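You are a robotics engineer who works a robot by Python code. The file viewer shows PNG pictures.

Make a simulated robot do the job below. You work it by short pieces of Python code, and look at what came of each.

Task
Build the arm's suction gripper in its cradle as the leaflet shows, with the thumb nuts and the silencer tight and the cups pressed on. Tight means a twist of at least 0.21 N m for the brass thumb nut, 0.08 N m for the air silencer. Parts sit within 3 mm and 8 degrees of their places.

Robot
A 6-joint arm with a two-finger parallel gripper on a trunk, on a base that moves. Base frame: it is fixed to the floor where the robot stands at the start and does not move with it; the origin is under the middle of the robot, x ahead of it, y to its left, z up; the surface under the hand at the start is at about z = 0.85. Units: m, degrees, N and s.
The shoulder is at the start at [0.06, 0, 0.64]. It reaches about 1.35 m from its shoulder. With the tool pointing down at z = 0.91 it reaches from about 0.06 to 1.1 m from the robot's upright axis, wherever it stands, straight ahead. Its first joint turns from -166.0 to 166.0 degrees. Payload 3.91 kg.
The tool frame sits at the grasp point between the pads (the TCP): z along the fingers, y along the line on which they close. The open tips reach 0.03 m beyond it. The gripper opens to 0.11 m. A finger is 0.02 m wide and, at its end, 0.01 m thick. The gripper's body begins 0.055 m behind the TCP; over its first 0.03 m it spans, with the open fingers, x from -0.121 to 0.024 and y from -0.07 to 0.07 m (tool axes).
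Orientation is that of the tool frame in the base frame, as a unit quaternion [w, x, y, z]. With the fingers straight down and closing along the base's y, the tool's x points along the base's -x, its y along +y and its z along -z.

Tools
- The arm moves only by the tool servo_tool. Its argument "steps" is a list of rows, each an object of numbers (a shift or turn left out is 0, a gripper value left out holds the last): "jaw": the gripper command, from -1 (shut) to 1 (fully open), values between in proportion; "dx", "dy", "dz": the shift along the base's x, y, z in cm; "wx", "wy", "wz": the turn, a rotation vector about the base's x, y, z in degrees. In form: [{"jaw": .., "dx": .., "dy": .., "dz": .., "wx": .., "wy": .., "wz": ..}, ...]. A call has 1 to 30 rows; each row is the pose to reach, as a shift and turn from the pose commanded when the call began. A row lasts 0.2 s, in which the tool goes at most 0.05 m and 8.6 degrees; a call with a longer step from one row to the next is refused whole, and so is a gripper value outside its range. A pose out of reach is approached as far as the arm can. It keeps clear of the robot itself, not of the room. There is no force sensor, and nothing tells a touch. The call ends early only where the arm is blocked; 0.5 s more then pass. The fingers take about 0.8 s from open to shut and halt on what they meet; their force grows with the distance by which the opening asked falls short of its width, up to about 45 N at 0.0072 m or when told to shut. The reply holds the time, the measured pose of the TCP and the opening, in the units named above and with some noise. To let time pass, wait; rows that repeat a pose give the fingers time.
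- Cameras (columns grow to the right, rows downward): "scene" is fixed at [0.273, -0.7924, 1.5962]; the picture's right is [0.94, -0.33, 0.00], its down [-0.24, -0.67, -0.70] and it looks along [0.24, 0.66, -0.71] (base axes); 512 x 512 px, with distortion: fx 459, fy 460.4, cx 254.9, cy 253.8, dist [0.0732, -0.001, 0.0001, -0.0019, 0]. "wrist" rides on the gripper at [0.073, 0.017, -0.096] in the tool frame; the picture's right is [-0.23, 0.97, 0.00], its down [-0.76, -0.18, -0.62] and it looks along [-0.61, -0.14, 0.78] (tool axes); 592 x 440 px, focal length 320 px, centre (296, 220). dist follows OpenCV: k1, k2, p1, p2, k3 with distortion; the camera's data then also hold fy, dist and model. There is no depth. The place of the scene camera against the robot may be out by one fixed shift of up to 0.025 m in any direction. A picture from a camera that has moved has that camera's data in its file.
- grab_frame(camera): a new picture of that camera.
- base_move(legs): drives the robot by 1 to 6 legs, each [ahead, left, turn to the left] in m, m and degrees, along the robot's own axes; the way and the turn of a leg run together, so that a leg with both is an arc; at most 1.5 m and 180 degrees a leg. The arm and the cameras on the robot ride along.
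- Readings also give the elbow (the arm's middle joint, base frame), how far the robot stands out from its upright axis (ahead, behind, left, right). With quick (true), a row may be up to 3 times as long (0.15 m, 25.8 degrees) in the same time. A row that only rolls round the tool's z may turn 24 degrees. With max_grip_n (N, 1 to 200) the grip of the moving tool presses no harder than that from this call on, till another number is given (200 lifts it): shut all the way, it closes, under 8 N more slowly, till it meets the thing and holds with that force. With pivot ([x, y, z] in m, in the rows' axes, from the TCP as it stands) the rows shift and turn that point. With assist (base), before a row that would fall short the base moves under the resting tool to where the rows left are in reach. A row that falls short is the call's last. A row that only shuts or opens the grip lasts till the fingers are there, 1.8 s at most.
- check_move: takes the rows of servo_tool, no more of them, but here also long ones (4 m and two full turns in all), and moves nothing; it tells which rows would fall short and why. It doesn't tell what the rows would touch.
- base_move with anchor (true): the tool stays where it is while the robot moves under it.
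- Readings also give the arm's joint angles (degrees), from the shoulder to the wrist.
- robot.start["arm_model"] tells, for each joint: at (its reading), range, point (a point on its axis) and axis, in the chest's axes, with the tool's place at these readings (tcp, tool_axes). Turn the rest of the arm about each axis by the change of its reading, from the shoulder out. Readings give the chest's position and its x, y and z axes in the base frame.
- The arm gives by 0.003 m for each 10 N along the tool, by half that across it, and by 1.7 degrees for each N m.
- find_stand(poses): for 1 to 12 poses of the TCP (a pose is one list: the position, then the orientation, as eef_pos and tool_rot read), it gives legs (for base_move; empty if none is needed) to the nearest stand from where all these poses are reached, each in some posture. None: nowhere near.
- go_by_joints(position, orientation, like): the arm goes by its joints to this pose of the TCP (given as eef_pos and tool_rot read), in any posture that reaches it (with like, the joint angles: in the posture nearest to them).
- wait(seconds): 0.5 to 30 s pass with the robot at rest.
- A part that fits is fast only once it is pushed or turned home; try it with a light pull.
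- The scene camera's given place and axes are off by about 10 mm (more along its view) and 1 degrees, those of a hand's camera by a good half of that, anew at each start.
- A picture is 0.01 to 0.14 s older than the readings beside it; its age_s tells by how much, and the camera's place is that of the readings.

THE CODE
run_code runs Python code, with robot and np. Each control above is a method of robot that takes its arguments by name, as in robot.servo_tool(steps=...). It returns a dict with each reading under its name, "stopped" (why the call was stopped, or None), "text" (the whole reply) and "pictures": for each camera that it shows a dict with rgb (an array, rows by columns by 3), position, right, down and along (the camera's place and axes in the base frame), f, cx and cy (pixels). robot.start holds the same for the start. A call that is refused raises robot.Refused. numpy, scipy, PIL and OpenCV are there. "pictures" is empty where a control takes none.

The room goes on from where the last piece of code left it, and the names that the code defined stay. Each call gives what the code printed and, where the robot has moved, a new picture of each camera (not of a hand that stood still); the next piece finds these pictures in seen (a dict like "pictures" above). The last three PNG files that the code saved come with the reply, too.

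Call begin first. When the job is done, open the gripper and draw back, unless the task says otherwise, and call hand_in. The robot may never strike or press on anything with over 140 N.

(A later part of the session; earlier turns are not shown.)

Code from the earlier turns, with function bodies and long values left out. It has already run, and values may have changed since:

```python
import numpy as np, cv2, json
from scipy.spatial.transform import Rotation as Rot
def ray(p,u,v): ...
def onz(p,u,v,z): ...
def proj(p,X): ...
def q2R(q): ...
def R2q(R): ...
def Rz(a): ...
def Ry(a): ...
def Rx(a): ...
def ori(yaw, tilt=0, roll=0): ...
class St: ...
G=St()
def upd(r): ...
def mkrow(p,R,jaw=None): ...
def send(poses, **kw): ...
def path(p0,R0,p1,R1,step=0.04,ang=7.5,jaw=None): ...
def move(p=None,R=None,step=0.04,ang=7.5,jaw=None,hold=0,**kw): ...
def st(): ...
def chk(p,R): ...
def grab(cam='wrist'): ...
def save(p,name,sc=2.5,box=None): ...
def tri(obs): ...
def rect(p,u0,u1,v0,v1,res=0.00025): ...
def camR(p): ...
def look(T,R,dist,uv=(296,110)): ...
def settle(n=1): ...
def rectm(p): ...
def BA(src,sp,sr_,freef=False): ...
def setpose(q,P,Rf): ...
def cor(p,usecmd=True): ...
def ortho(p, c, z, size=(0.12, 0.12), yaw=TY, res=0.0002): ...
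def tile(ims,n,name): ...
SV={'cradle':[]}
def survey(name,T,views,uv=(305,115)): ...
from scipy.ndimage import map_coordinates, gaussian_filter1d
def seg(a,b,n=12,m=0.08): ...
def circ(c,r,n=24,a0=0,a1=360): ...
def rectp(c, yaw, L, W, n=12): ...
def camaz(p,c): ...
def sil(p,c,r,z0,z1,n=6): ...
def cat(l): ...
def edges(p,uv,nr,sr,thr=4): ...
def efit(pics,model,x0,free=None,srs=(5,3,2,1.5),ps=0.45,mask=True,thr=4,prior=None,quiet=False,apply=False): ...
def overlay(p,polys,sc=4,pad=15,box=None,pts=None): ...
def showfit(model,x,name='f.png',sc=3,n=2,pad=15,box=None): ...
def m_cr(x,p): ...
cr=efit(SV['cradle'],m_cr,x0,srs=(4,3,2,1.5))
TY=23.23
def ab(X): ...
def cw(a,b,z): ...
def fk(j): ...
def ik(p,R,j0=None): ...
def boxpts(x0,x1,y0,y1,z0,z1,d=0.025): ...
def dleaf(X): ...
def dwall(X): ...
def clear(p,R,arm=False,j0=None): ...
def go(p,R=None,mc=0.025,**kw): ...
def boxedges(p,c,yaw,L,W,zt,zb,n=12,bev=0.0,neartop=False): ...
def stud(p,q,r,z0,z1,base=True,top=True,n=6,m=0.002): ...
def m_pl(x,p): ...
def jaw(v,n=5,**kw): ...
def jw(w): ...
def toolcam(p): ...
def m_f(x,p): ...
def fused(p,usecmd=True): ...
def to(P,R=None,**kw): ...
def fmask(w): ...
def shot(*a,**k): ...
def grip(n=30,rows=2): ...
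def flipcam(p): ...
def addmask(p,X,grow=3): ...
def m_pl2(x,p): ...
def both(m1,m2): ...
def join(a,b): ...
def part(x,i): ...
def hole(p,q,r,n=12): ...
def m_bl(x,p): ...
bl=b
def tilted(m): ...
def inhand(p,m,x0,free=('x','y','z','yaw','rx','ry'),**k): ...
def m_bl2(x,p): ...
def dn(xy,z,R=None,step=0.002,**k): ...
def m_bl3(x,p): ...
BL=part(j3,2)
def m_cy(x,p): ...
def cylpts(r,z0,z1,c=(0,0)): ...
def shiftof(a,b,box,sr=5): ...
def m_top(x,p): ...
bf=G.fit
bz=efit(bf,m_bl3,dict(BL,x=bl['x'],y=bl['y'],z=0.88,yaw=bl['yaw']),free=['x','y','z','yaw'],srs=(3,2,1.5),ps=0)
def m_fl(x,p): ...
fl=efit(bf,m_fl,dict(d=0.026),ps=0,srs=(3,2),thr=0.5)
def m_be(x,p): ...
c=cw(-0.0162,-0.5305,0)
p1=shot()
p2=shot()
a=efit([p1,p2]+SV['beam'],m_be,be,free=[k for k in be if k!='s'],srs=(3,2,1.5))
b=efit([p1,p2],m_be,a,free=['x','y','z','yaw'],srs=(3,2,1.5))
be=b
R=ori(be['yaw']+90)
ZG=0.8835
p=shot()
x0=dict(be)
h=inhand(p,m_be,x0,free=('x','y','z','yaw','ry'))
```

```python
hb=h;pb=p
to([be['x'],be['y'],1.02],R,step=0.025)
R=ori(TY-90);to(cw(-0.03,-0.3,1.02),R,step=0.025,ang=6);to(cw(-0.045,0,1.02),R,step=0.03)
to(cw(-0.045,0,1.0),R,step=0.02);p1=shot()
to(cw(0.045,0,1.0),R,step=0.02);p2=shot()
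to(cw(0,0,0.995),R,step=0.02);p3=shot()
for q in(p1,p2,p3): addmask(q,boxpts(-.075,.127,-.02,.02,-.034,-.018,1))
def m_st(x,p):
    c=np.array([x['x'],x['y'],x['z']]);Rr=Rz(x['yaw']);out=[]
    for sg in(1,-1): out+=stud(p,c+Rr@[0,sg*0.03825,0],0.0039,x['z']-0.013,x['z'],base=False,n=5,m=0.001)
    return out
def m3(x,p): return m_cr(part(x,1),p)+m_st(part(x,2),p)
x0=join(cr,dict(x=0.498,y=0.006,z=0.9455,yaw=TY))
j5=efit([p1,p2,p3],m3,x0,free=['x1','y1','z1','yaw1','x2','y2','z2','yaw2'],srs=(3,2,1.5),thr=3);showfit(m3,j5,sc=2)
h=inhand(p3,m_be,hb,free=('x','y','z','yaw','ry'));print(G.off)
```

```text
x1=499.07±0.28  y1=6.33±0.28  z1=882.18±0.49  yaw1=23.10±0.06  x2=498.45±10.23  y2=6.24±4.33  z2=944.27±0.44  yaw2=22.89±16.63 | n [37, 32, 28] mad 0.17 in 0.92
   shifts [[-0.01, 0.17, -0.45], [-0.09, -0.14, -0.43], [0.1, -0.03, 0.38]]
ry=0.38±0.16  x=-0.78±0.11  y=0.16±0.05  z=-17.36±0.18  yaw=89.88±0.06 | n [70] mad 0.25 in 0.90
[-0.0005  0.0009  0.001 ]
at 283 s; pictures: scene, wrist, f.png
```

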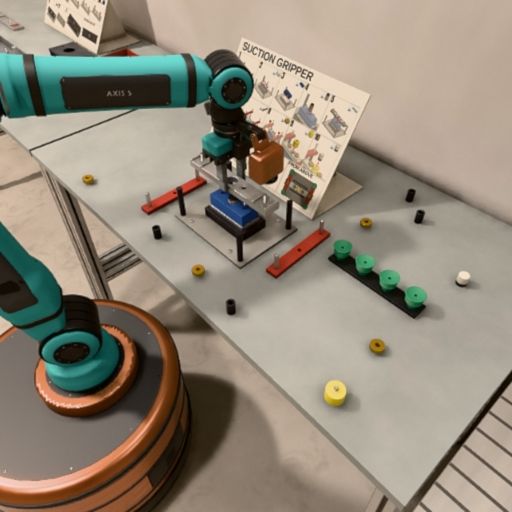

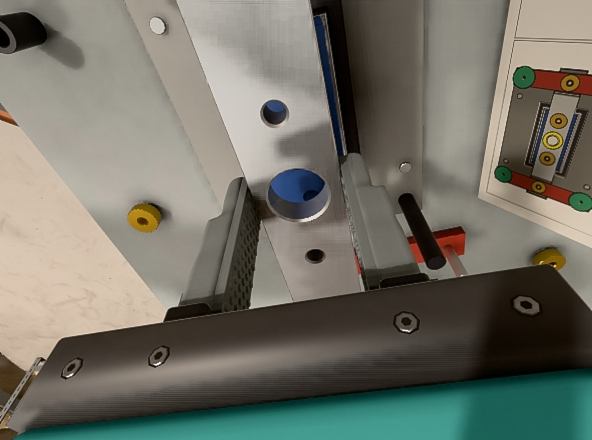

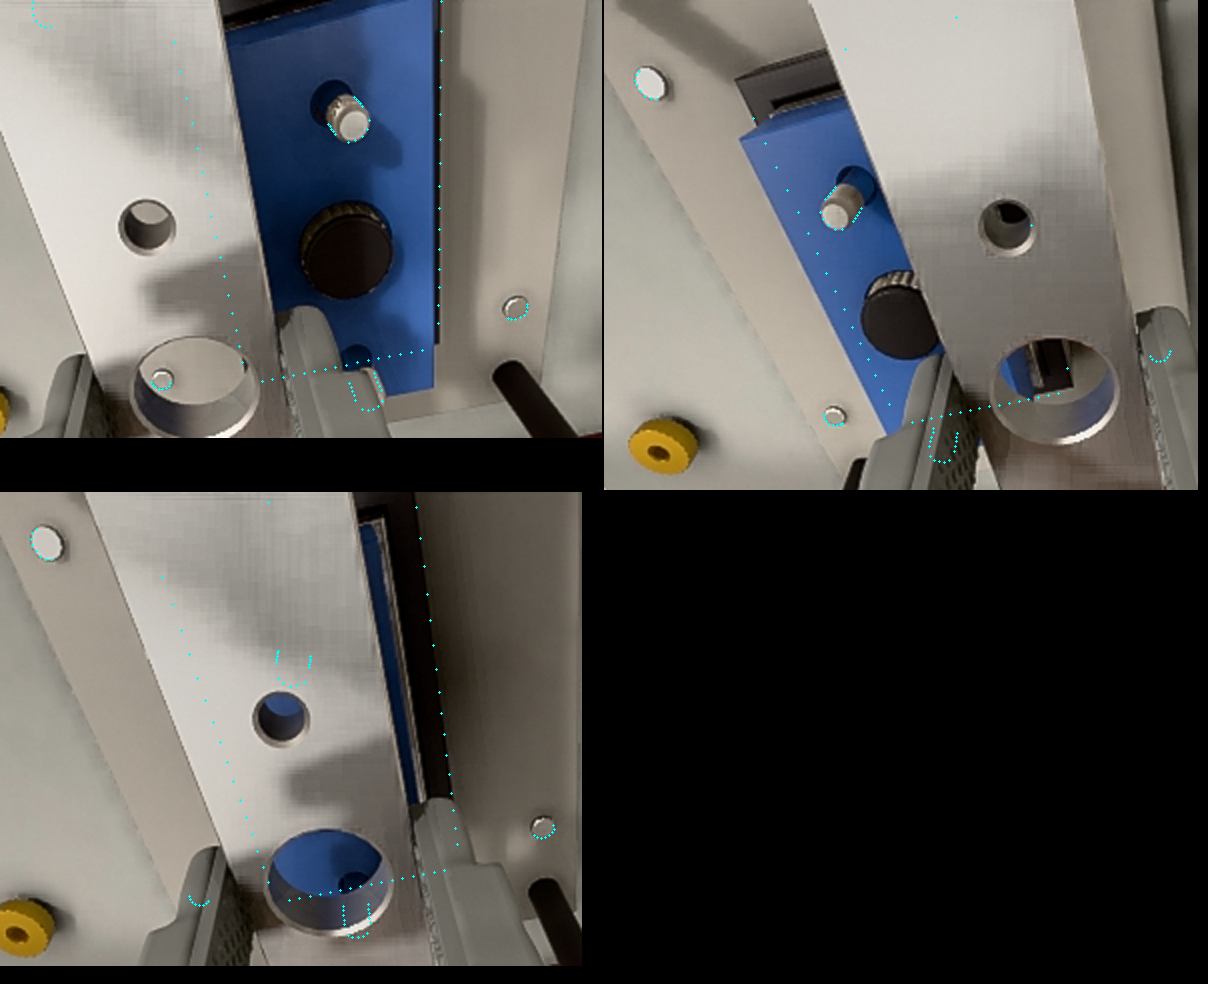

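```python
XY=np.array([0.4985,0.0060]);R=ori(23.25-90)
p=dn(XY,0.983,R,step=0.003);p=dn(XY,0.975,step=0.0015)
assert p['dev'][2]<0.002
p=dn(XY,0.968,step=0.0015)
h=inhand(p,m_be,hb,free=('x','y','z','yaw','ry'))
save(p,'w.png',3,(130,0,470,320))
```

```text
z 983.0 dev [-1.4 -0.4  0. ] rot [ 0.02 -0.04  0.12] w 0.0395
z 975.0 dev [0.1 0.1 0.3] rot [-0.06  0.01  0.16] w 0.0395
z 968.0 dev [-0.1 -0.2  0.2] rot [-0.03 -0.05  0.09] w 0.0395
ry=0.44±0.15  x=-0.83±0.11  y=0.10±0.04  z=-17.25±0.17  yaw=89.79±0.06 | n [70] mad 0.21 in 0.94
at 289 s; pictures: scene, wrist, w.png
```

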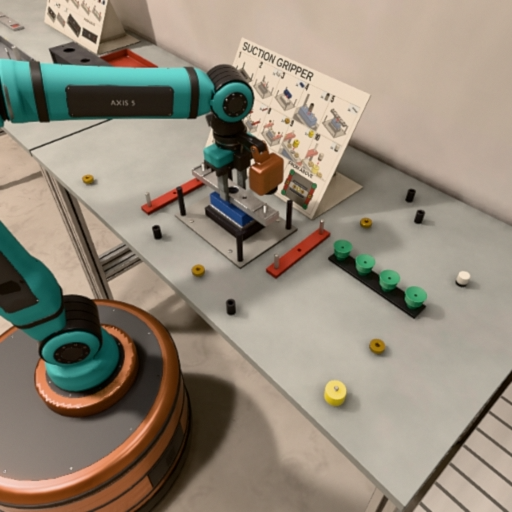

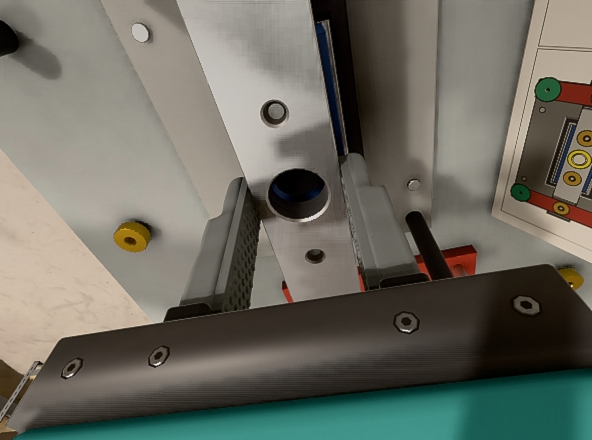

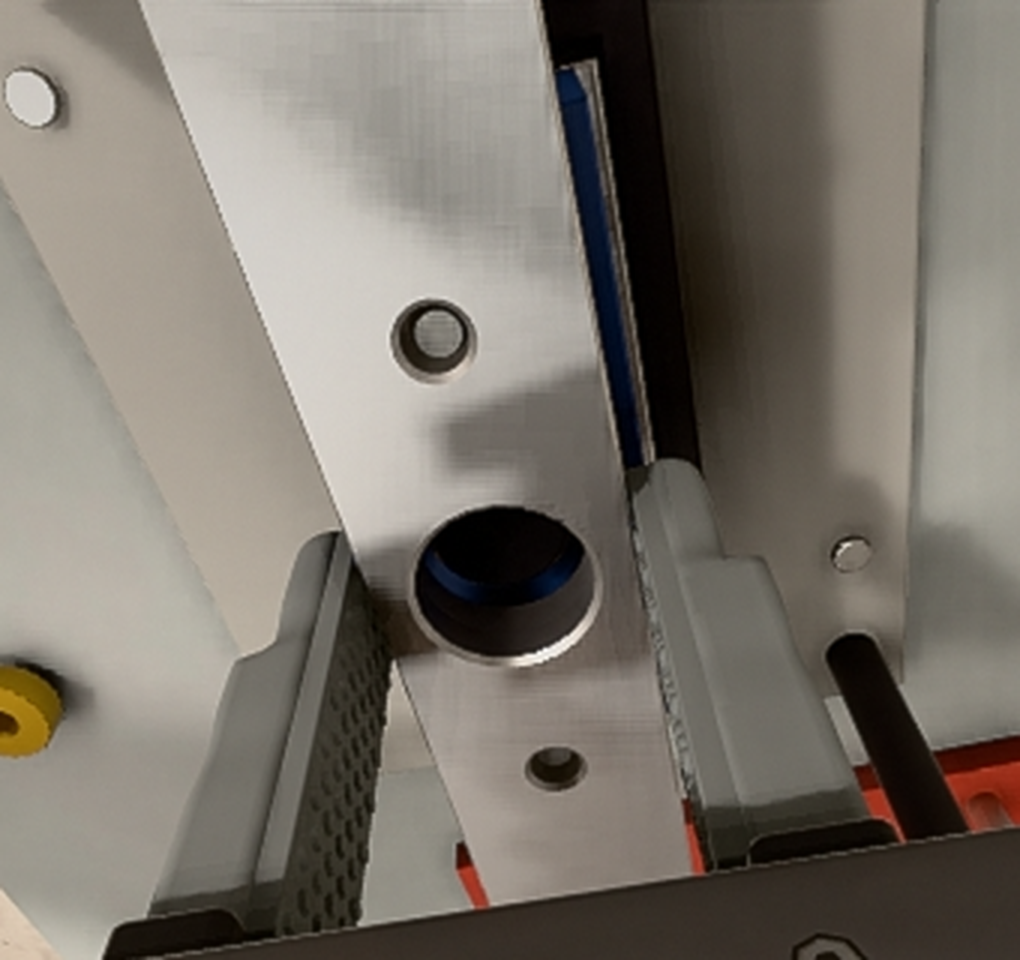

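```python
p=dn(XY,0.960,step=0.0015)
assert p['dev'][2]<0.002
p=dn(XY,0.9548,step=0.0015)
jaw(jw(0.06),3)
to([*XY,0.985],step=0.01);p1=shot()
to([*XY,1.03],step=0.02,jaw=1);p2=shot()
to([*XY,1.04],ori(23));p3=shot()
to([*XY,1.0],ori(23));p4=shot()
def m_be2(x,p):
    c=np.array([x['x'],x['y'],x['z']]);Rr=Rz(x['yaw']);out=[]
    for sg in(1,-1):
        for l0,l1 in((-0.08,0),(0,0.08)): out.append(seg(c+Rr@[sg*x['W']/2,l0,-0.0003],c+Rr@[sg*x['W']/2,l1,-0.0003],8))
        out+=stud(p,c+Rr@[0,sg*x['S'],0],x['rs'],x['z'],x['z']+x['H'],n=4)
    out+=hole(p,c,x['R'],24)
    return out
def m_scr(x,p): return m_cr(x,p)[4:]
def m_st(x,p):
    c=np.array([x['x'],x['y'],x['z']]);Rr=Rz(x['yaw']);out=[]
    for sg in(1,-1): out+=stud(p,c+Rr@[0,sg*0.03825,0],0.0039,x['z']-0.007,x['z'],base=False,n=4,m=0.001)
    return out
def m3(x,p): return m_scr(part(x,1),p)+m_be2(part(x,2),p)+m_st(part(x,3),p)
x0=join(dict(cr,sz=0.8607),dict(be,x=XY[0],y=XY[1],z=0.937,yaw=TY));x0.update(x3=XY[0],y3=XY[1],z3=0.9445,yaw3=TY)
j6=efit([p1,p2,p3,p4],m3,x0,free=['x1','y1','sz1','yaw1','x2','y2','z2','yaw2','x3','y3','z3','yaw3'],srs=(3,2,1.5),thr=3);showfit(m3,j6,sc=1.6)
```

```text
z 960.0 dev [-0.2 -0.5  0.6] rot [ 0.07 -0.15 -0.09] w 0.0395
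z 954.8 dev [-0.   0.2  0.7] rot [0.07 0.07 0.2 ] w 0.0395
x1=499.09±0.23  y1=6.33±0.24  yaw1=23.17±0.04  sz1=860.44±0.27  x2=498.22±0.23  y2=6.66±0.23  z2=937.48±0.24  yaw2=23.42±0.02  x3=498.60±0.23  y3=6.24±0.23  z3=943.73±0.27  yaw3=23.35±0.06 | n [94, 121, 139, 137] mad 0.20 in 0.83
   shifts [[-0.07, 0.48, -0.67], [0.4, 0.17, 0.07], [-0.09, -0.1, 0.42], [-0.24, -0.55, 0.18]]
at 303 s; pictures: scene, wrist, f.png
```

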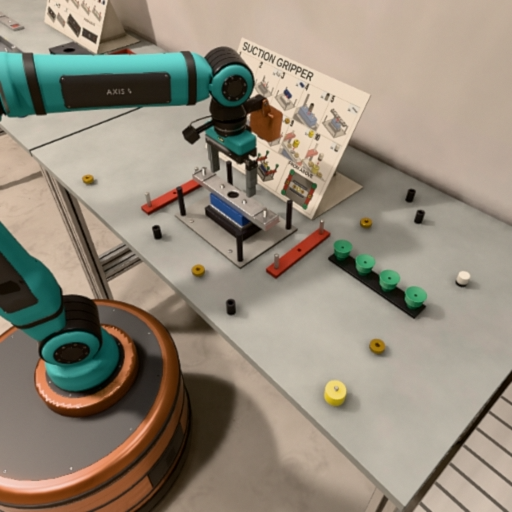

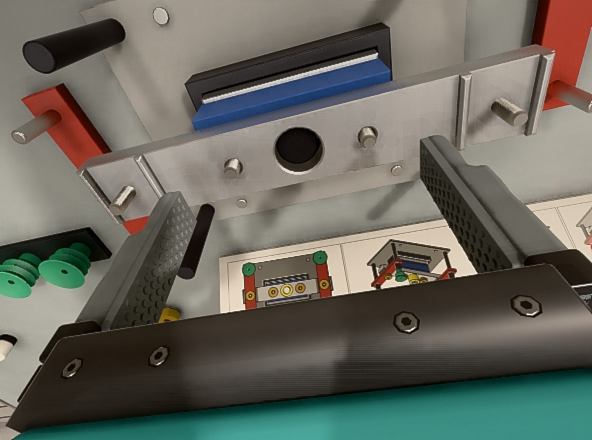

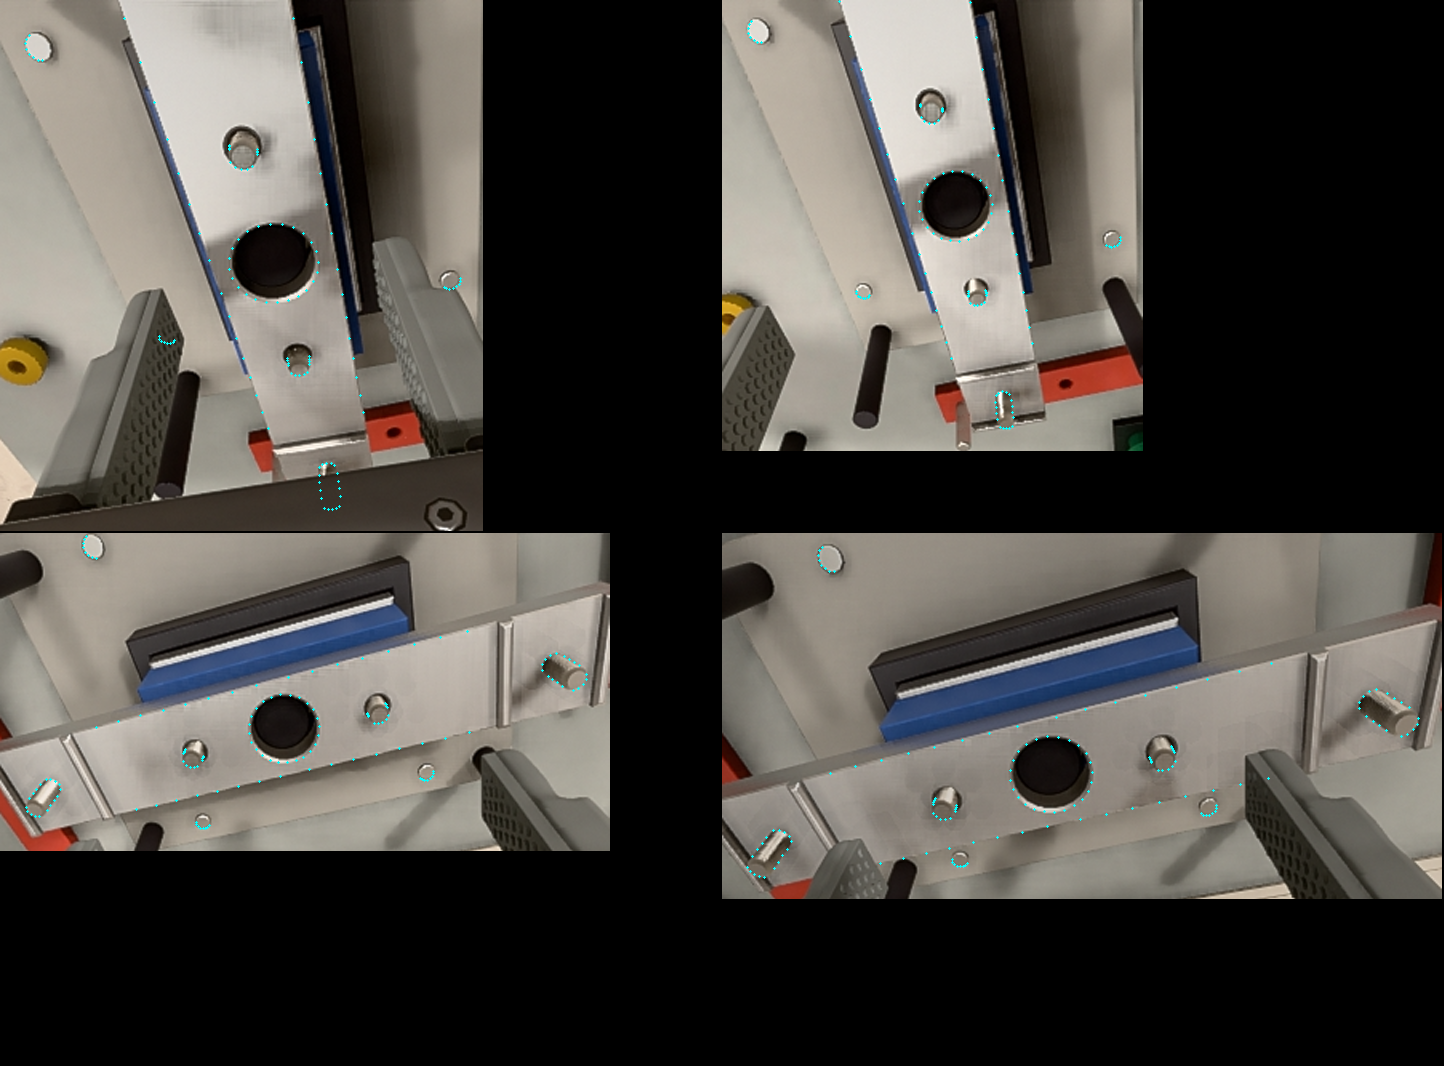

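```python
BE=part(j6,2);ST=part(j6,3)
go(cw(0,0,1.03));go(cw(-0.16,-0.07,1.03))
survey('nutB',cw(-0.16,-0.072,0.86),((23,0.2),(-60,0.2),(-60,0.16)))
tile([cv2.resize(p['rgb'][60:170,250:360],None,fx=4.7,fy=4.7,interpolation=cv2.INTER_CUBIC) for p in SV['nutB']],3,'m.png')
tile([ortho(p,cw(-0.16,-0.072,0),0.863,(0.08,0.08),res=0.00016) for p in SV['nutB']],3,'o.png')
```

```text
at 313 s; pictures: scene, wrist, m.png, o.png
```

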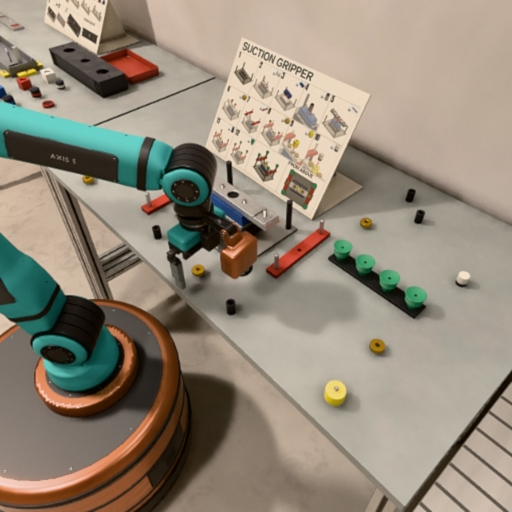

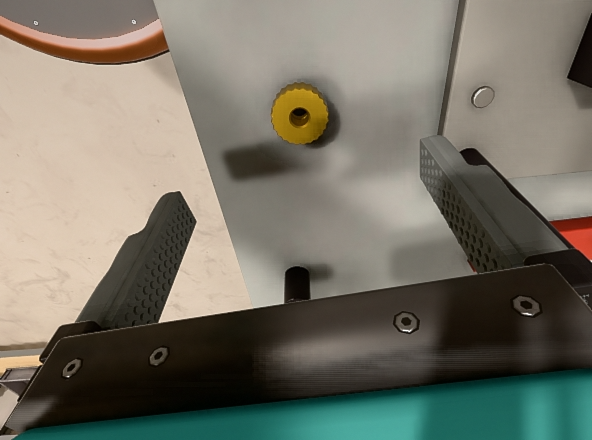

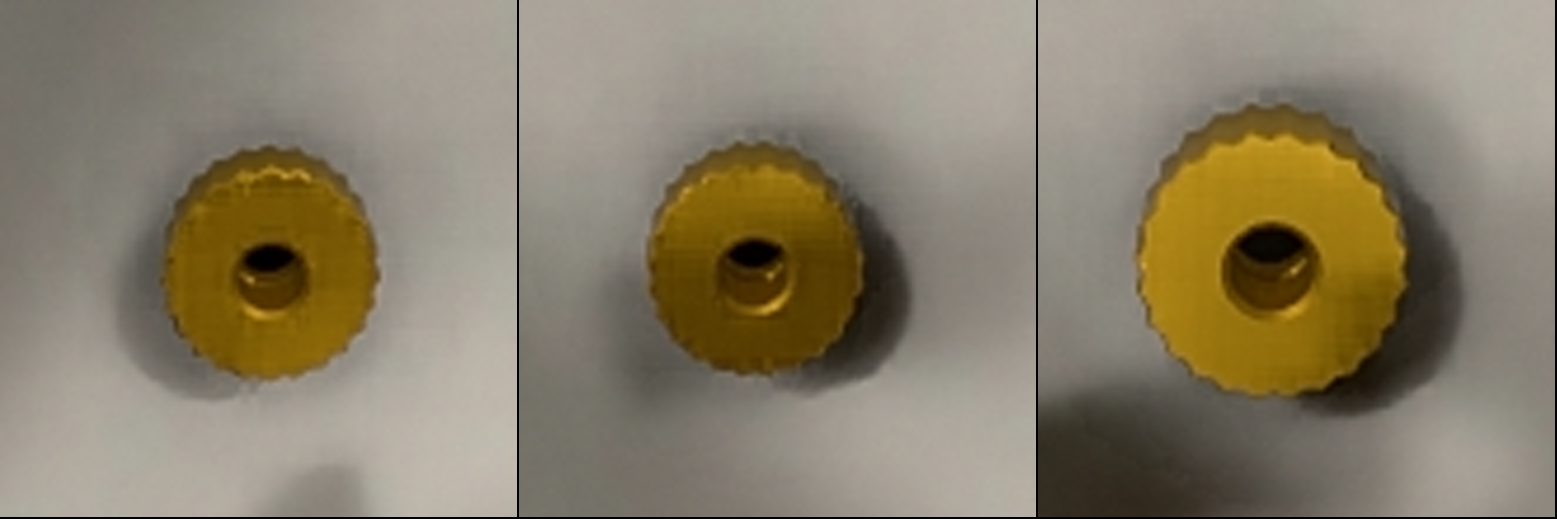

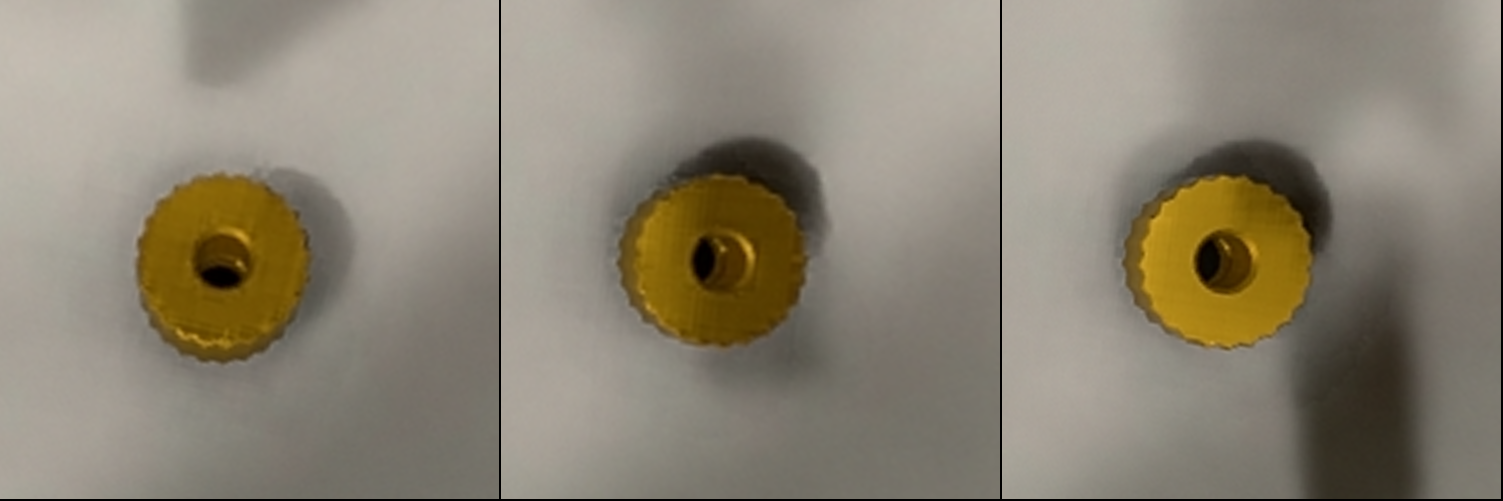

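```python
def m_nut(x,p):
    c=np.array([x['x'],x['y'],x['z']]);az=camaz(p,c)
    return [circ(c-[0,0,0.0003],x['r'],36,az+90,az+270),circ(c-[0,0,x['T']],x['r'],24,az-60,az+60),circ(c,x['rh'],20)]
c=cw(-0.16-0.0017,-0.072+0.0042,0)
nu=efit(SV['nutB'],m_nut,dict(x=c[0],y=c[1],z=0.8635,T=0.009,r=0.0135,rh=0.005),srs=(3,2,1.5));showfit(m_nut,nu,sc=6,n=3)
for y in(-60,-20,23,113,150): print(y,clear([nu['x'],nu['y'],0.884],ori(y),True))
```

```text
x=376.44±0.33  y=-119.95±0.33  z=864.01±1.04  T=10.34±0.32  r=13.61±0.09  rh=5.07±0.05 | n [79, 79, 80] mad 0.22 in 0.95
   shifts [[-0.19, 0.21, -0.06], [0.08, -0.25, 0.29], [0.11, 0.05, -0.23]]
-60 (np.float64(0.231), np.float64(0.31), array([ 21., -24.,   0., 131.,  -0.,  73.,  39.]), np.float64(0.0))
-20 (np.float64(0.179), np.float64(0.31), array([ 21., -24.,   0., 131.,  -0.,  73.,  -1.]), np.float64(0.0))
23 (np.float64(0.189), np.float64(0.31), array([ 21., -24.,   0., 131.,  -0.,  73., -44.]), np.float64(0.0))
113 (np.float64(0.232), np.float64(0.31), array([  21.,  -24.,    0.,  131.,   -0.,   73., -134.]), np.float64(0.0))
150 (np.float64(0.239), np.float64(0.31), array([ 21., -24.,   0., 131.,  -0.,  73., 189.]), np.float64(0.0))
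at 313 s; pictures: f.png
```

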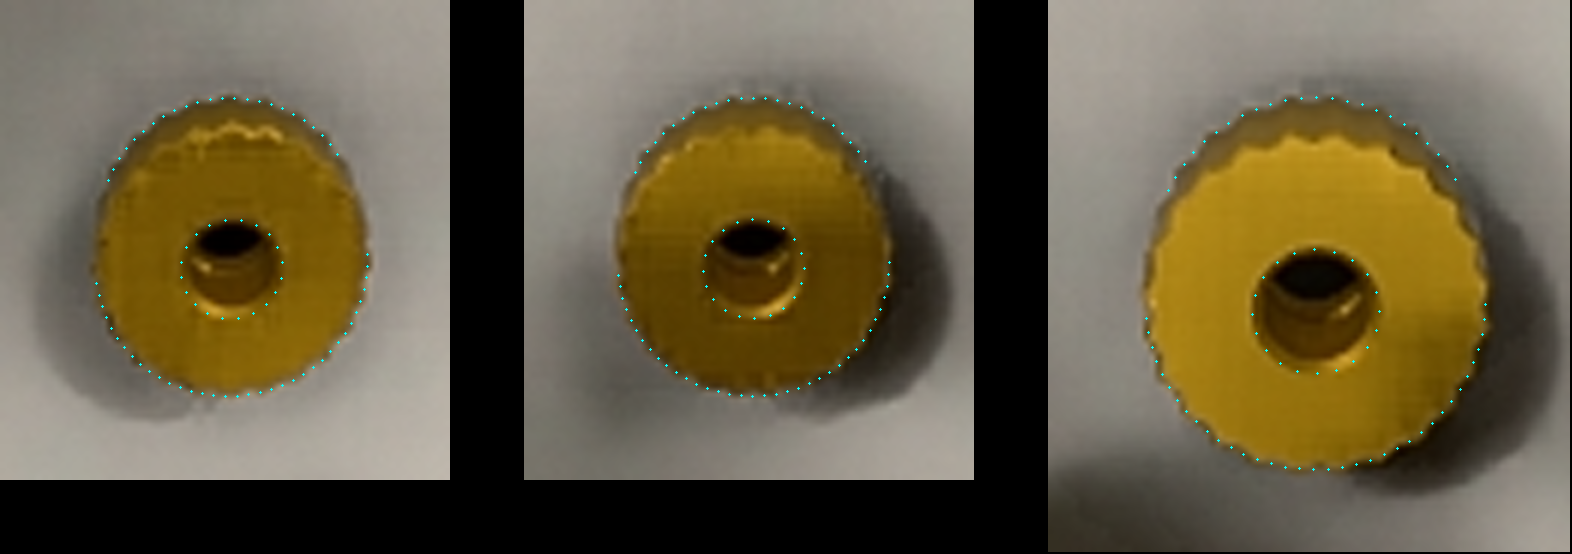

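```python
def refine(model,est,yaw,zs,w,extra=(),tol=0.003,free=('x','y','z'),thr=4):
    R=ori(yaw);ps=[]
    for z in zs:
        to([est['x'],est['y'],z],R,step=0.025,jaw=jw(w));ps.append(shot())
    e=efit(ps+list(extra),model,est,free=list(free),srs=(5,3,2,1.5),thr=thr)
    d=np.hypot(e['x']-est['x'],e['y']-est['y']);assert d<tol,d
    return e,ps
def take(e,yaw,ZG,w,force,zup):
    R=ori(yaw)
    to([e['x'],e['y'],ZG],R,step=0.007,jaw=jw(w))
    print('width',grip(force))
    to([e['x'],e['y'],zup],R,step=0.015);return shot()
nu,ps=refine(m_nut,nu,-85,(0.925,0.905),0.05)
ZG=0.884
p=take(nu,-85,ZG,0.042,15,0.92)
x0=dict(nu);x0.update(x=0,y=0,z=nu['z']-ZG,yaw=0)
h=inhand(p,m_nut,x0,free=('x','y','z'),prior={'z':0.0005});showfit(tilted(m_nut),h,sc=6);pn=p
```

```text
x=376.23±0.32  y=-121.34±0.35  z=862.45±0.42 | n [79, 79] mad 0.26 in 0.95
   shifts [[-0.13, -0.12, 0.19], [0.13, 0.12, -0.19]]
width 0.0273
x=0.76±0.18  y=-0.23±0.06  z=-21.23±0.27 | n [65] mad 0.31 in 0.97
at 322 s; pictures: scene, wrist, f.png
```

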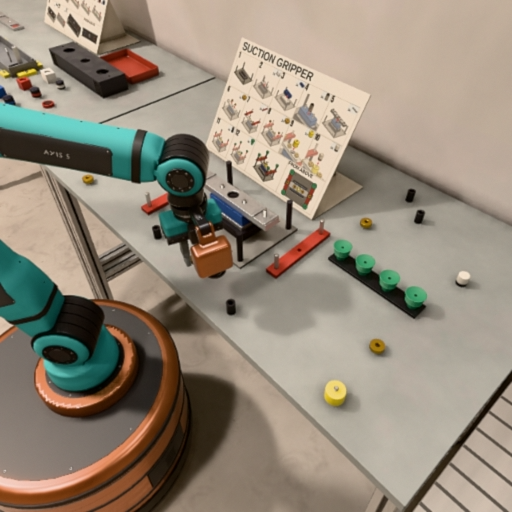

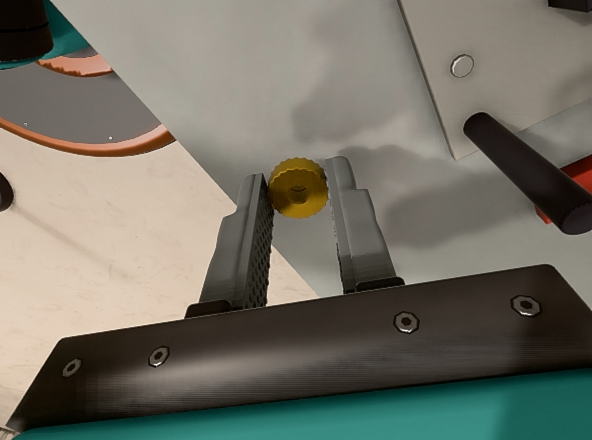

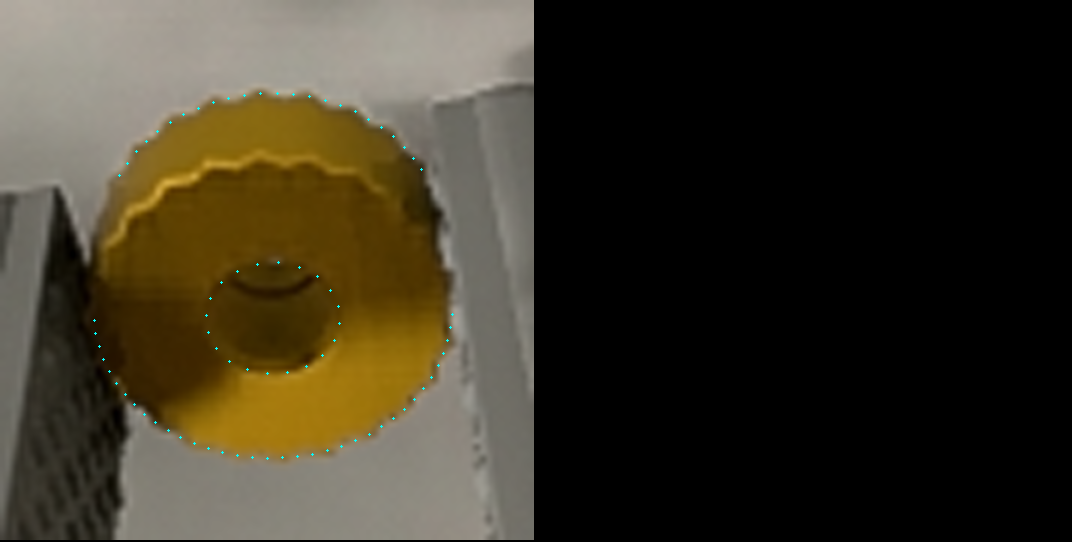

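```python
nu2=efit(SV['nutB']+ps,m_nut,nu,srs=(3,2,1.5))
for z in(0.863,0.8635,0.864,0.8645):
    a=efit(SV['nutB']+ps,m_nut,dict(nu2,z=z),free=['x','y','T','r','rh'],srs=(2,1.5))
    hh=inhand(pn,m_nut,dict(a,x=0,y=0,z=z-ZG,yaw=0),free=('x','y','r'))
```

```text
x=376.35±0.21  y=-120.10±0.30  z=864.24±0.72  T=10.08±0.21  r=13.55±0.06  rh=5.12±0.04 | n [79, 79, 80, 79, 79] mad 0.24 in 0.96
   shifts [[-0.07, 0.12, -0.29], [0.07, -0.58, 0.09], [0.01, -0.21, -0.25], [-0.11, 0.25, 0.34], [0.1, 0.42, 0.11]]
x=376.47±0.20  y=-120.48±0.22  T=10.13±0.21  r=13.64±0.03  rh=5.16±0.03 | n [79, 79, 80, 79, 79] mad 0.24 in 0.97
   shifts [[-0.35, -0.37, -0.44], [0.03, -0.53, 0.07], [-0.05, -0.17, -0.26], [0.06, 0.43, 0.26], [0.3, 0.64, -0.08]]
x=0.55±0.04  y=-0.22±0.05  r=13.65±0.04 | n [65] mad 0.29 in 0.97
x=376.42±0.20  y=-120.33±0.22  T=10.10±0.21  r=13.60±0.03  rh=5.14±0.03 | n [79, 78, 80, 79, 79] mad 0.24 in 0.97
   shifts [[-0.23, -0.17, -0.38], [0.05, -0.55, 0.08], [-0.02, -0.19, -0.26], [-0.01, 0.36, 0.31], [0.22, 0.55, -0.01]]
x=0.23±0.04  y=-0.15±0.05  r=13.59±0.04 | n [65] mad 0.29 in 0.97
x=376.38±0.20  y=-120.17±0.22  T=10.10±0.21  r=13.56±0.03  rh=5.13±0.03 | n [78, 78, 80, 79, 79] mad 0.24 in 0.97
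   shifts [[-0.12, 0.03, -0.33], [0.06, -0.57, 0.08], [-0.01, -0.2, -0.22], [-0.07, 0.28, 0.31], [0.14, 0.47, 0.08]]
x=-0.09±0.04  y=-0.08±0.05  r=13.52±0.04 | n [65] mad 0.30 in 0.97
x=376.33±0.20  y=-120.02±0.22  T=10.11±0.21  r=13.52±0.03  rh=5.12±0.03 | n [78, 78, 80, 79, 79] mad 0.23 in 0.97
   shifts [[-0.0, 0.22, -0.29], [0.08, -0.6, 0.08], [0.01, -0.22, -0.2], [-0.15, 0.22, 0.35], [0.07, 0.39, 0.16]]
x=-0.41±0.04  y=-0.01±0.05  r=13.45±0.04 | n [65] mad 0.30 in 0.97
at 322 s; pictures: none, as the robot has not moved
```

```python
NUT=dict(nu2,z=0.864)
def curyaw():
    y=np.degrees(np.arctan2(-G.R[1,0],-G.R[0,0]));yj=-G.j[6]-G.j[0]
    return y+360*round((yj-y)/360)
def ypath(P,yaw,step=0.035,ang=8,jaw=None):
    p0=G.p.copy();y0=curyaw();p1=np.array(P)-G.off;d=np.linalg.norm(p1-p0)
    n=int(max(1,np.ceil(d/step-1e-9),np.ceil(abs(yaw-y0)/ang-1e-9)))
    return [(p0+(p1-p0)*(i+1)/n,ori(y0+(yaw-y0)*(i+1)/n),jaw) for i in range(n)]
def toy(P,yaw,step=0.035,ang=8,jaw=None,mc=0.025,**kw):
    ps=ypath(P,yaw,step,ang,jaw);j=None
    for a,b,_ in ps:
        c,ca,j,e=clear(a,b,True,j);assert c>mc and ca>0.01 and abs(j[6])<171 and e<0.01,(a,c,ca,j,e)
    return send(ps,**kw)
def studxy(S,sg,s_): return np.array([S['x'],S['y']])+sg*s_*Rz(S['yaw'])[:2,1]
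S1xy=studxy(ST,1,0.03825);print(S1xy)
to([nu['x'],nu['y'],1.01],step=0.025)
toy([*S1xy,1.01],60);to([*S1xy,0.995]);p1=shot()
toy([*S1xy,0.995],160);p2=shot();st()
for q in(p1,p2): addmask(q,cylpts(0.014,-0.031,-0.02),2)
x0=join(dict(cr,x=j6['x1'],y=j6['y1'],sz=j6['sz1']),BE);x0.update({k+'3':v for k,v in ST.items()})
j7=efit([p1,p2],m3,x0,free=['x1','y1','sz1','yaw1','x2','y2','z2','yaw2','x3','y3','z3','yaw3'],srs=(3,2,1.5),thr=3);showfit(m3,j7,sc=2.5,box=(130,20,470,290))
print(studxy(part(j7,3),1,0.03825),G.off)
```

```text
[0.4834 0.0414]
t 333.7 pos [0.483  0.042  0.9972] err mm [-1.   1.9  3.3] rot err [ 0.    0.   -0.28] w 0.0273 j [-5.6, -16.6, 0.0, 113.4, 0.1, 83.1, -154.1]
x1=498.23±0.33  y1=6.16±0.33  yaw1=23.36±0.05  sz1=859.58±0.36  x2=498.02±0.32  y2=6.51±0.32  z2=937.90±0.36  yaw2=23.26±0.05  x3=498.40±10.21  y3=6.31±4.39  z3=944.48±0.39  yaw3=23.24±16.63 | n [96, 69] mad 0.26 in 0.84
   shifts [[0.17, -0.06, -0.02], [-0.17, 0.06, 0.02]]
[0.4833 0.0415] [-0.0007  0.0014  0.0012]
at 334 s; pictures: scene, wrist, f.png
```

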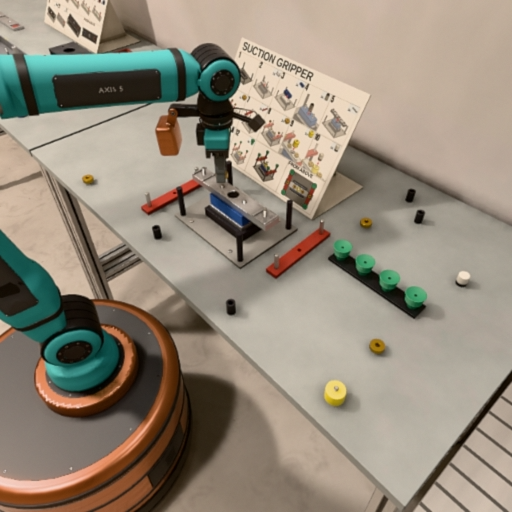

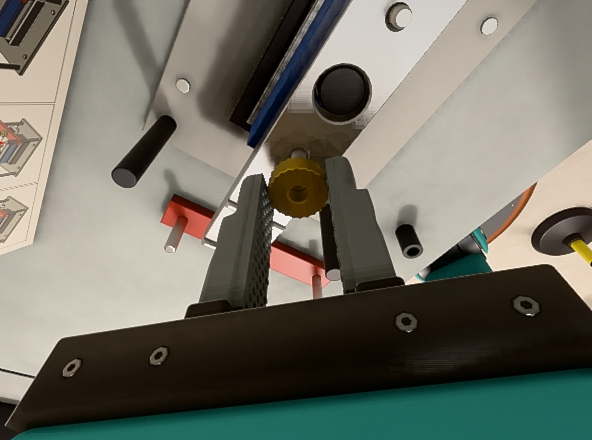

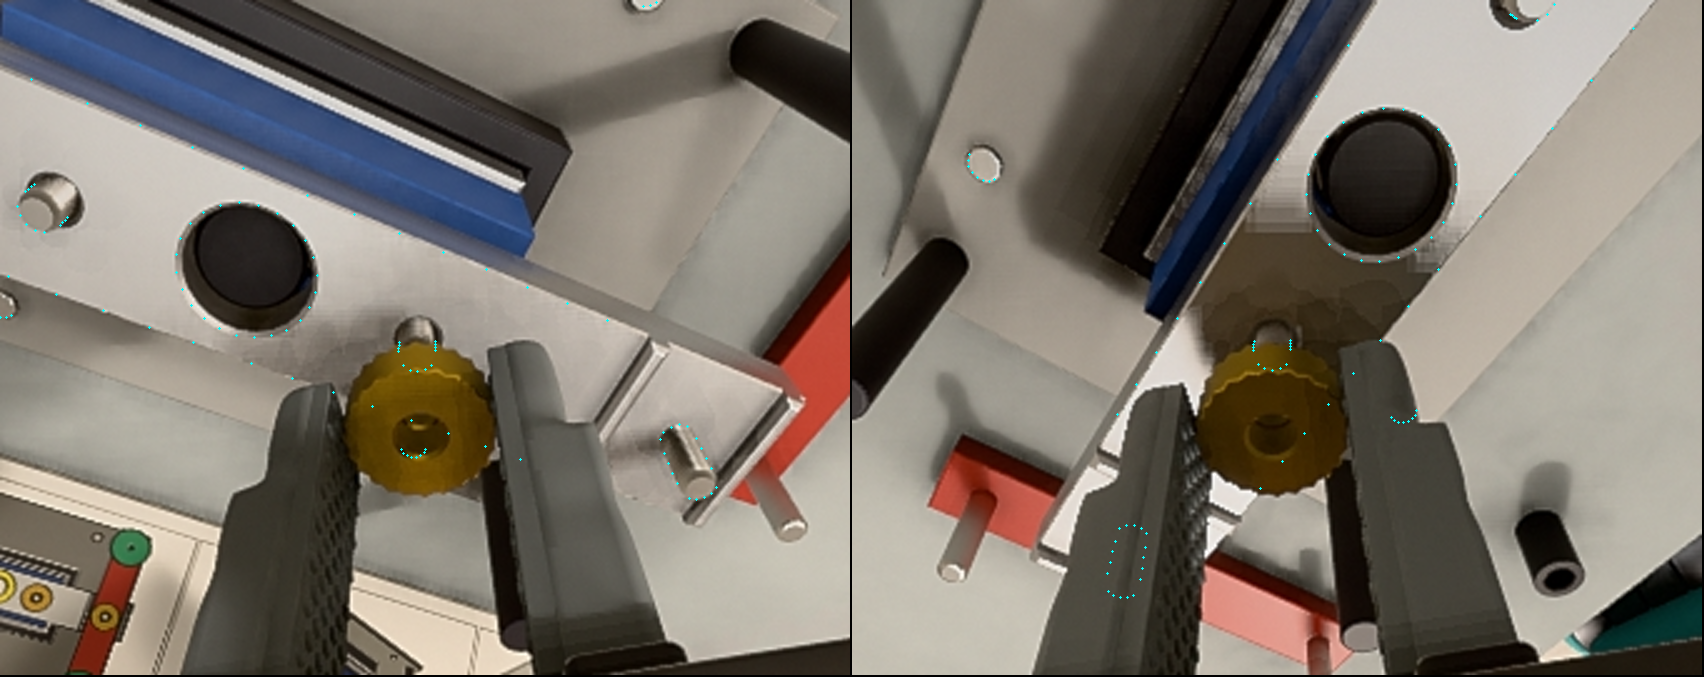

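```python
REF=join(dict(cr,x=0.4986,y=0.0062,yaw=23.25,sz=0.8601),dict(BE,x=0.4981,y=0.0066,z=0.9376,yaw=23.38))
def m_ref(x,p): return m_scr(part(x,1),p)+m_be2(part(x,2),p)
def loc(p,held=None,model=None,ref=None):
    q=dict(p)
    if held is not None: addmask(q,held,2)
    efit([q],model or m_ref,ref or REF,free=[],ps=2,srs=(4,2,1.5),thr=3,quiet=True)
    Pv=p['P']+G.D[0];return Pv
NUTP=cylpts(0.014,-0.031,-0.02)
def rep(p,held=NUTP):
    Pv=loc(p,held);print('   vis',(Pv*1e3).round(1),'vis-cmd',((Pv-p['cp']-p['off'])*1e3).round(1),'nut shift',shiftof(pn,p,(278,160,318,212),6))
XY=np.array([0.4834,0.0413])
for z in(0.983,0.979,0.976):
    p=dn(XY,z,step=0.0015);rep(p)
save(p,'w.png',5,(220,100,380,260))
```

```text
z 983.0 dev [-0.2  1.3 -0.4] rot [ 0.16  0.11 -0.34] w 0.0273
   vis [483.4  41.8 983.4] vis-cmd [-0.   0.5  0.4] nut shift (np.float32(0.26), np.float32(0.08), 0.57)
z 979.0 dev [-0.7  0.4 -0.4] rot [ 0.09  0.03 -0.3 ] w 0.0273
   vis [483.6  41.6 979.4] vis-cmd [0.2 0.3 0.4] nut shift (np.float32(0.16), np.float32(0.32), 0.55)
z 976.0 dev [ 0.6 -0.1  1.7] rot [ 0.03  0.   -0.24] w 0.0273
   vis [483.6  41.5 978.3] vis-cmd [0.2 0.2 2.3] nut shift (np.float32(0.05), np.float32(0.17), 0.55)
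at 339 s; pictures: scene, wrist, w.png
```

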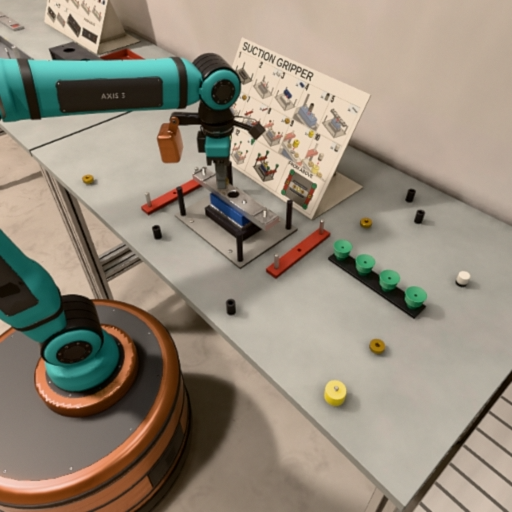

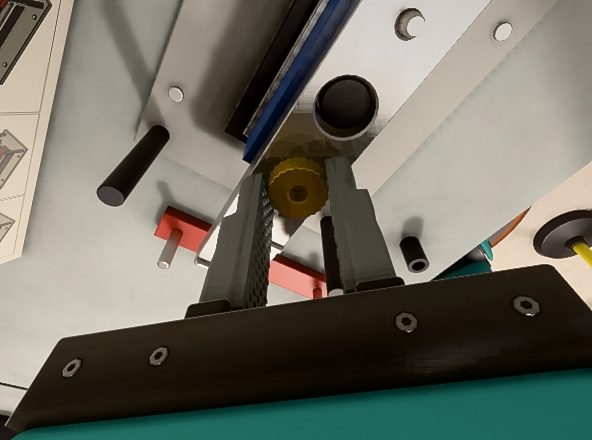

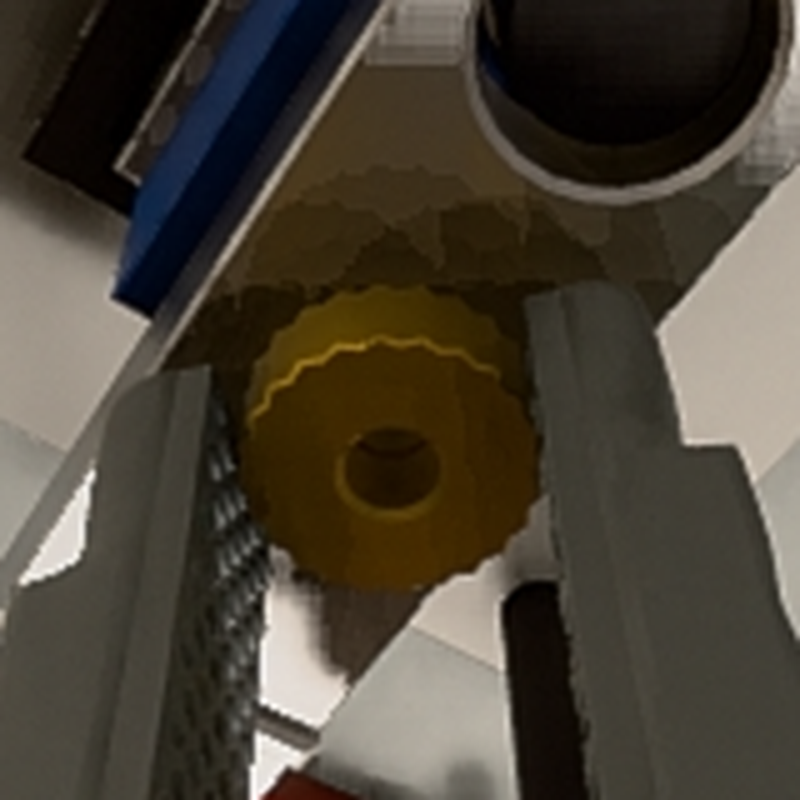

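```python
def lag(p): return round(float(Rot.from_matrix(p['Rf']@p['cR'].T).as_rotvec(degrees=True)[2]),2)
def turn(xy,z,yaw,ang=8):
    toy([xy[0],xy[1],z],yaw,ang=ang);p=shot(learn=0,wait=0.6)
    print('yaw',yaw,'z',round(z*1e3,1),'dev',(p['dev']*1e3).round(1),'lag',lag(p),'w',G.w);return p
TP=[]
for y,z in((80,0.9758),(0,0.9755),(-80,0.9752),(-155,0.975)):
    p=turn(XY,z,y);rep(p);TP.append(p)
tile([cv2.resize(q['rgb'][120:240,240:360],None,fx=3.2,fy=3.2,interpolation=cv2.INTER_CUBIC) for q in TP],4,'m.png')
```

```text
yaw 80 z 975.8 dev [ 0.6 -0.2  1.3] lag 0.01 w 0.0273
   vis [483.6  41.6 977.1] vis-cmd [0.2 0.3 1.3] nut shift (np.float32(0.3), np.float32(0.0), 0.56)
yaw 0 z 975.5 dev [ 0.5 -0.3  1.5] lag 0.19 w 0.0273
   vis [483.4  41.8 976.7] vis-cmd [-0.   0.5  1.2] nut shift (np.float32(-2.44), np.float32(-1.59), 0.4)
yaw -80 z 975.2 dev [0.3 0.2 1.2] lag -0.11 w 0.0273
   vis [483.5  41.9 977.8] vis-cmd [0.1 0.6 2.6] nut shift (np.float32(0.03), np.float32(0.27), 0.87)
yaw -155 z 975.0 dev [0.8 0.  1.7] lag -0.21 w 0.0273
   vis [483.9  41.5 976.9] vis-cmd [0.5 0.2 1.9] nut shift (np.float32(0.87), np.float32(1.66), 0.31)
at 352 s; pictures: scene, wrist, m.png
```

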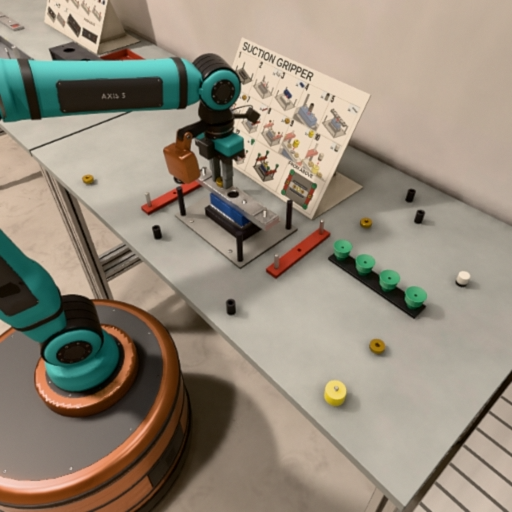

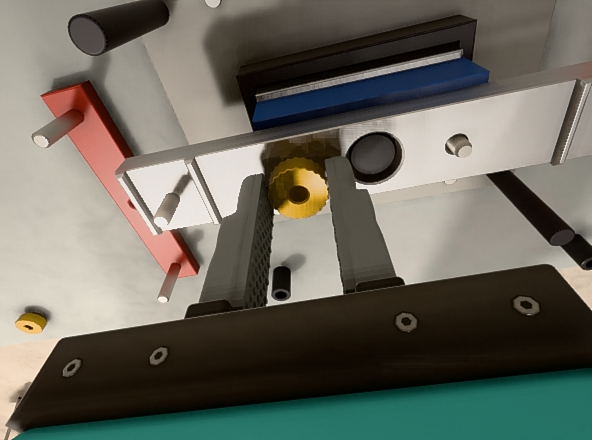

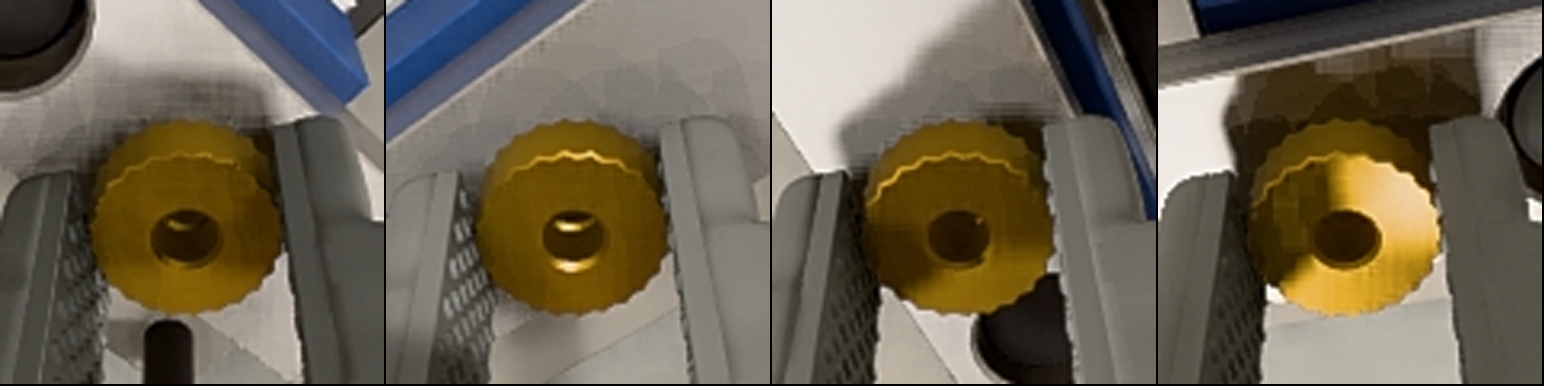

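```python
p=dn(XY,0.9785,step=0.001);rep(p)
p=dn(XY,0.9765,step=0.001);rep(p)
def knurl(p,cam=None,c=None,N=24,r=0.01355,T=0.0101,ret=False):
    # phase of the teeth (deg, modulo 360/N), seen from above, in the hand's frame (or the given camera's frame)
    q=flipcam(p) if cam is None else cam;c=np.array([0,0,-0.020]) if c is None else np.array(c);az=camaz(q,c);Z=0;out=[]
    for cz,a0,a1 in((c[2]-0.0003,az+120,az+240),(c[2]-T,az-50,az+50),(c[2]-0.0003,az-50,az+50)):
        an=np.arange(a0,a1,1.0);rs=np.linspace(r-0.0004,r+0.0004,5)
        X=np.stack([c[0]+rs[:,None]*np.cos(np.radians(an)),c[1]+rs[:,None]*np.sin(np.radians(an)),np.full((5,len(an)),cz)],-1).reshape(-1,3)
        uv=proj(q,X).astype(np.float32).reshape(5,-1,2);v=cv2.remap(p['rgb'].astype(np.float32),uv[...,0],uv[...,1],cv2.INTER_CUBIC).mean(0)
        yv=(v[:,0]+v[:,1]-2*v[:,2])/(v.sum(1)+10);yv=yv-gaussian_filter1d(yv,8);yv*=np.hanning(len(yv))**.5
        out.append((an,yv))
    if ret: return out
    Z=sum((yv*np.exp(1j*N*np.radians(an))).sum() for an,yv in out[:2])
    return round(float(np.degrees(np.angle(Z))/N),1),round(float(abs(Z)),1)
o=knurl(pn,ret=True)
print([(N,round(float(sum(abs((yv*np.exp(1j*N*np.radians(an))).sum()) for an,yv in o[:2])),1)) for N in range(18,32)])
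print([knurl(q) for q in [pn]+TP+[p]])
```

```text
z 978.5 dev [ 0.8  0.  -1.8] rot [-0.31 -0.01 -0.13] w 0.0273
   vis [483.9  41.4 976.9] vis-cmd [ 0.5  0.1 -1.6] nut shift (np.float32(0.84), np.float32(1.59), 0.31)
z 976.5 dev [0.8 0.  0.2] rot [-0.32 -0.02 -0.12] w 0.0273
   vis [483.9  41.5 976.9] vis-cmd [0.5 0.2 0.4] nut shift (np.float32(1.01), np.float32(1.59), 0.31)
[(18, 0.7), (19, 0.9), (20, 1.4), (21, 2.7), (22, 4.3), (23, 5.4), (24, 5.6), (25, 4.9), (26, 3.5), (27, 1.9), (28, 0.7), (29, 0.3), (30, 0.4), (31, 0.4)]
[(5.4, 5.5), (6.4, 4.8), (6.6, 5.5), (5.8, 2.0), (4.1, 0.5), (4.5, 0.7)]
at 355 s; pictures: scene, wrist
```

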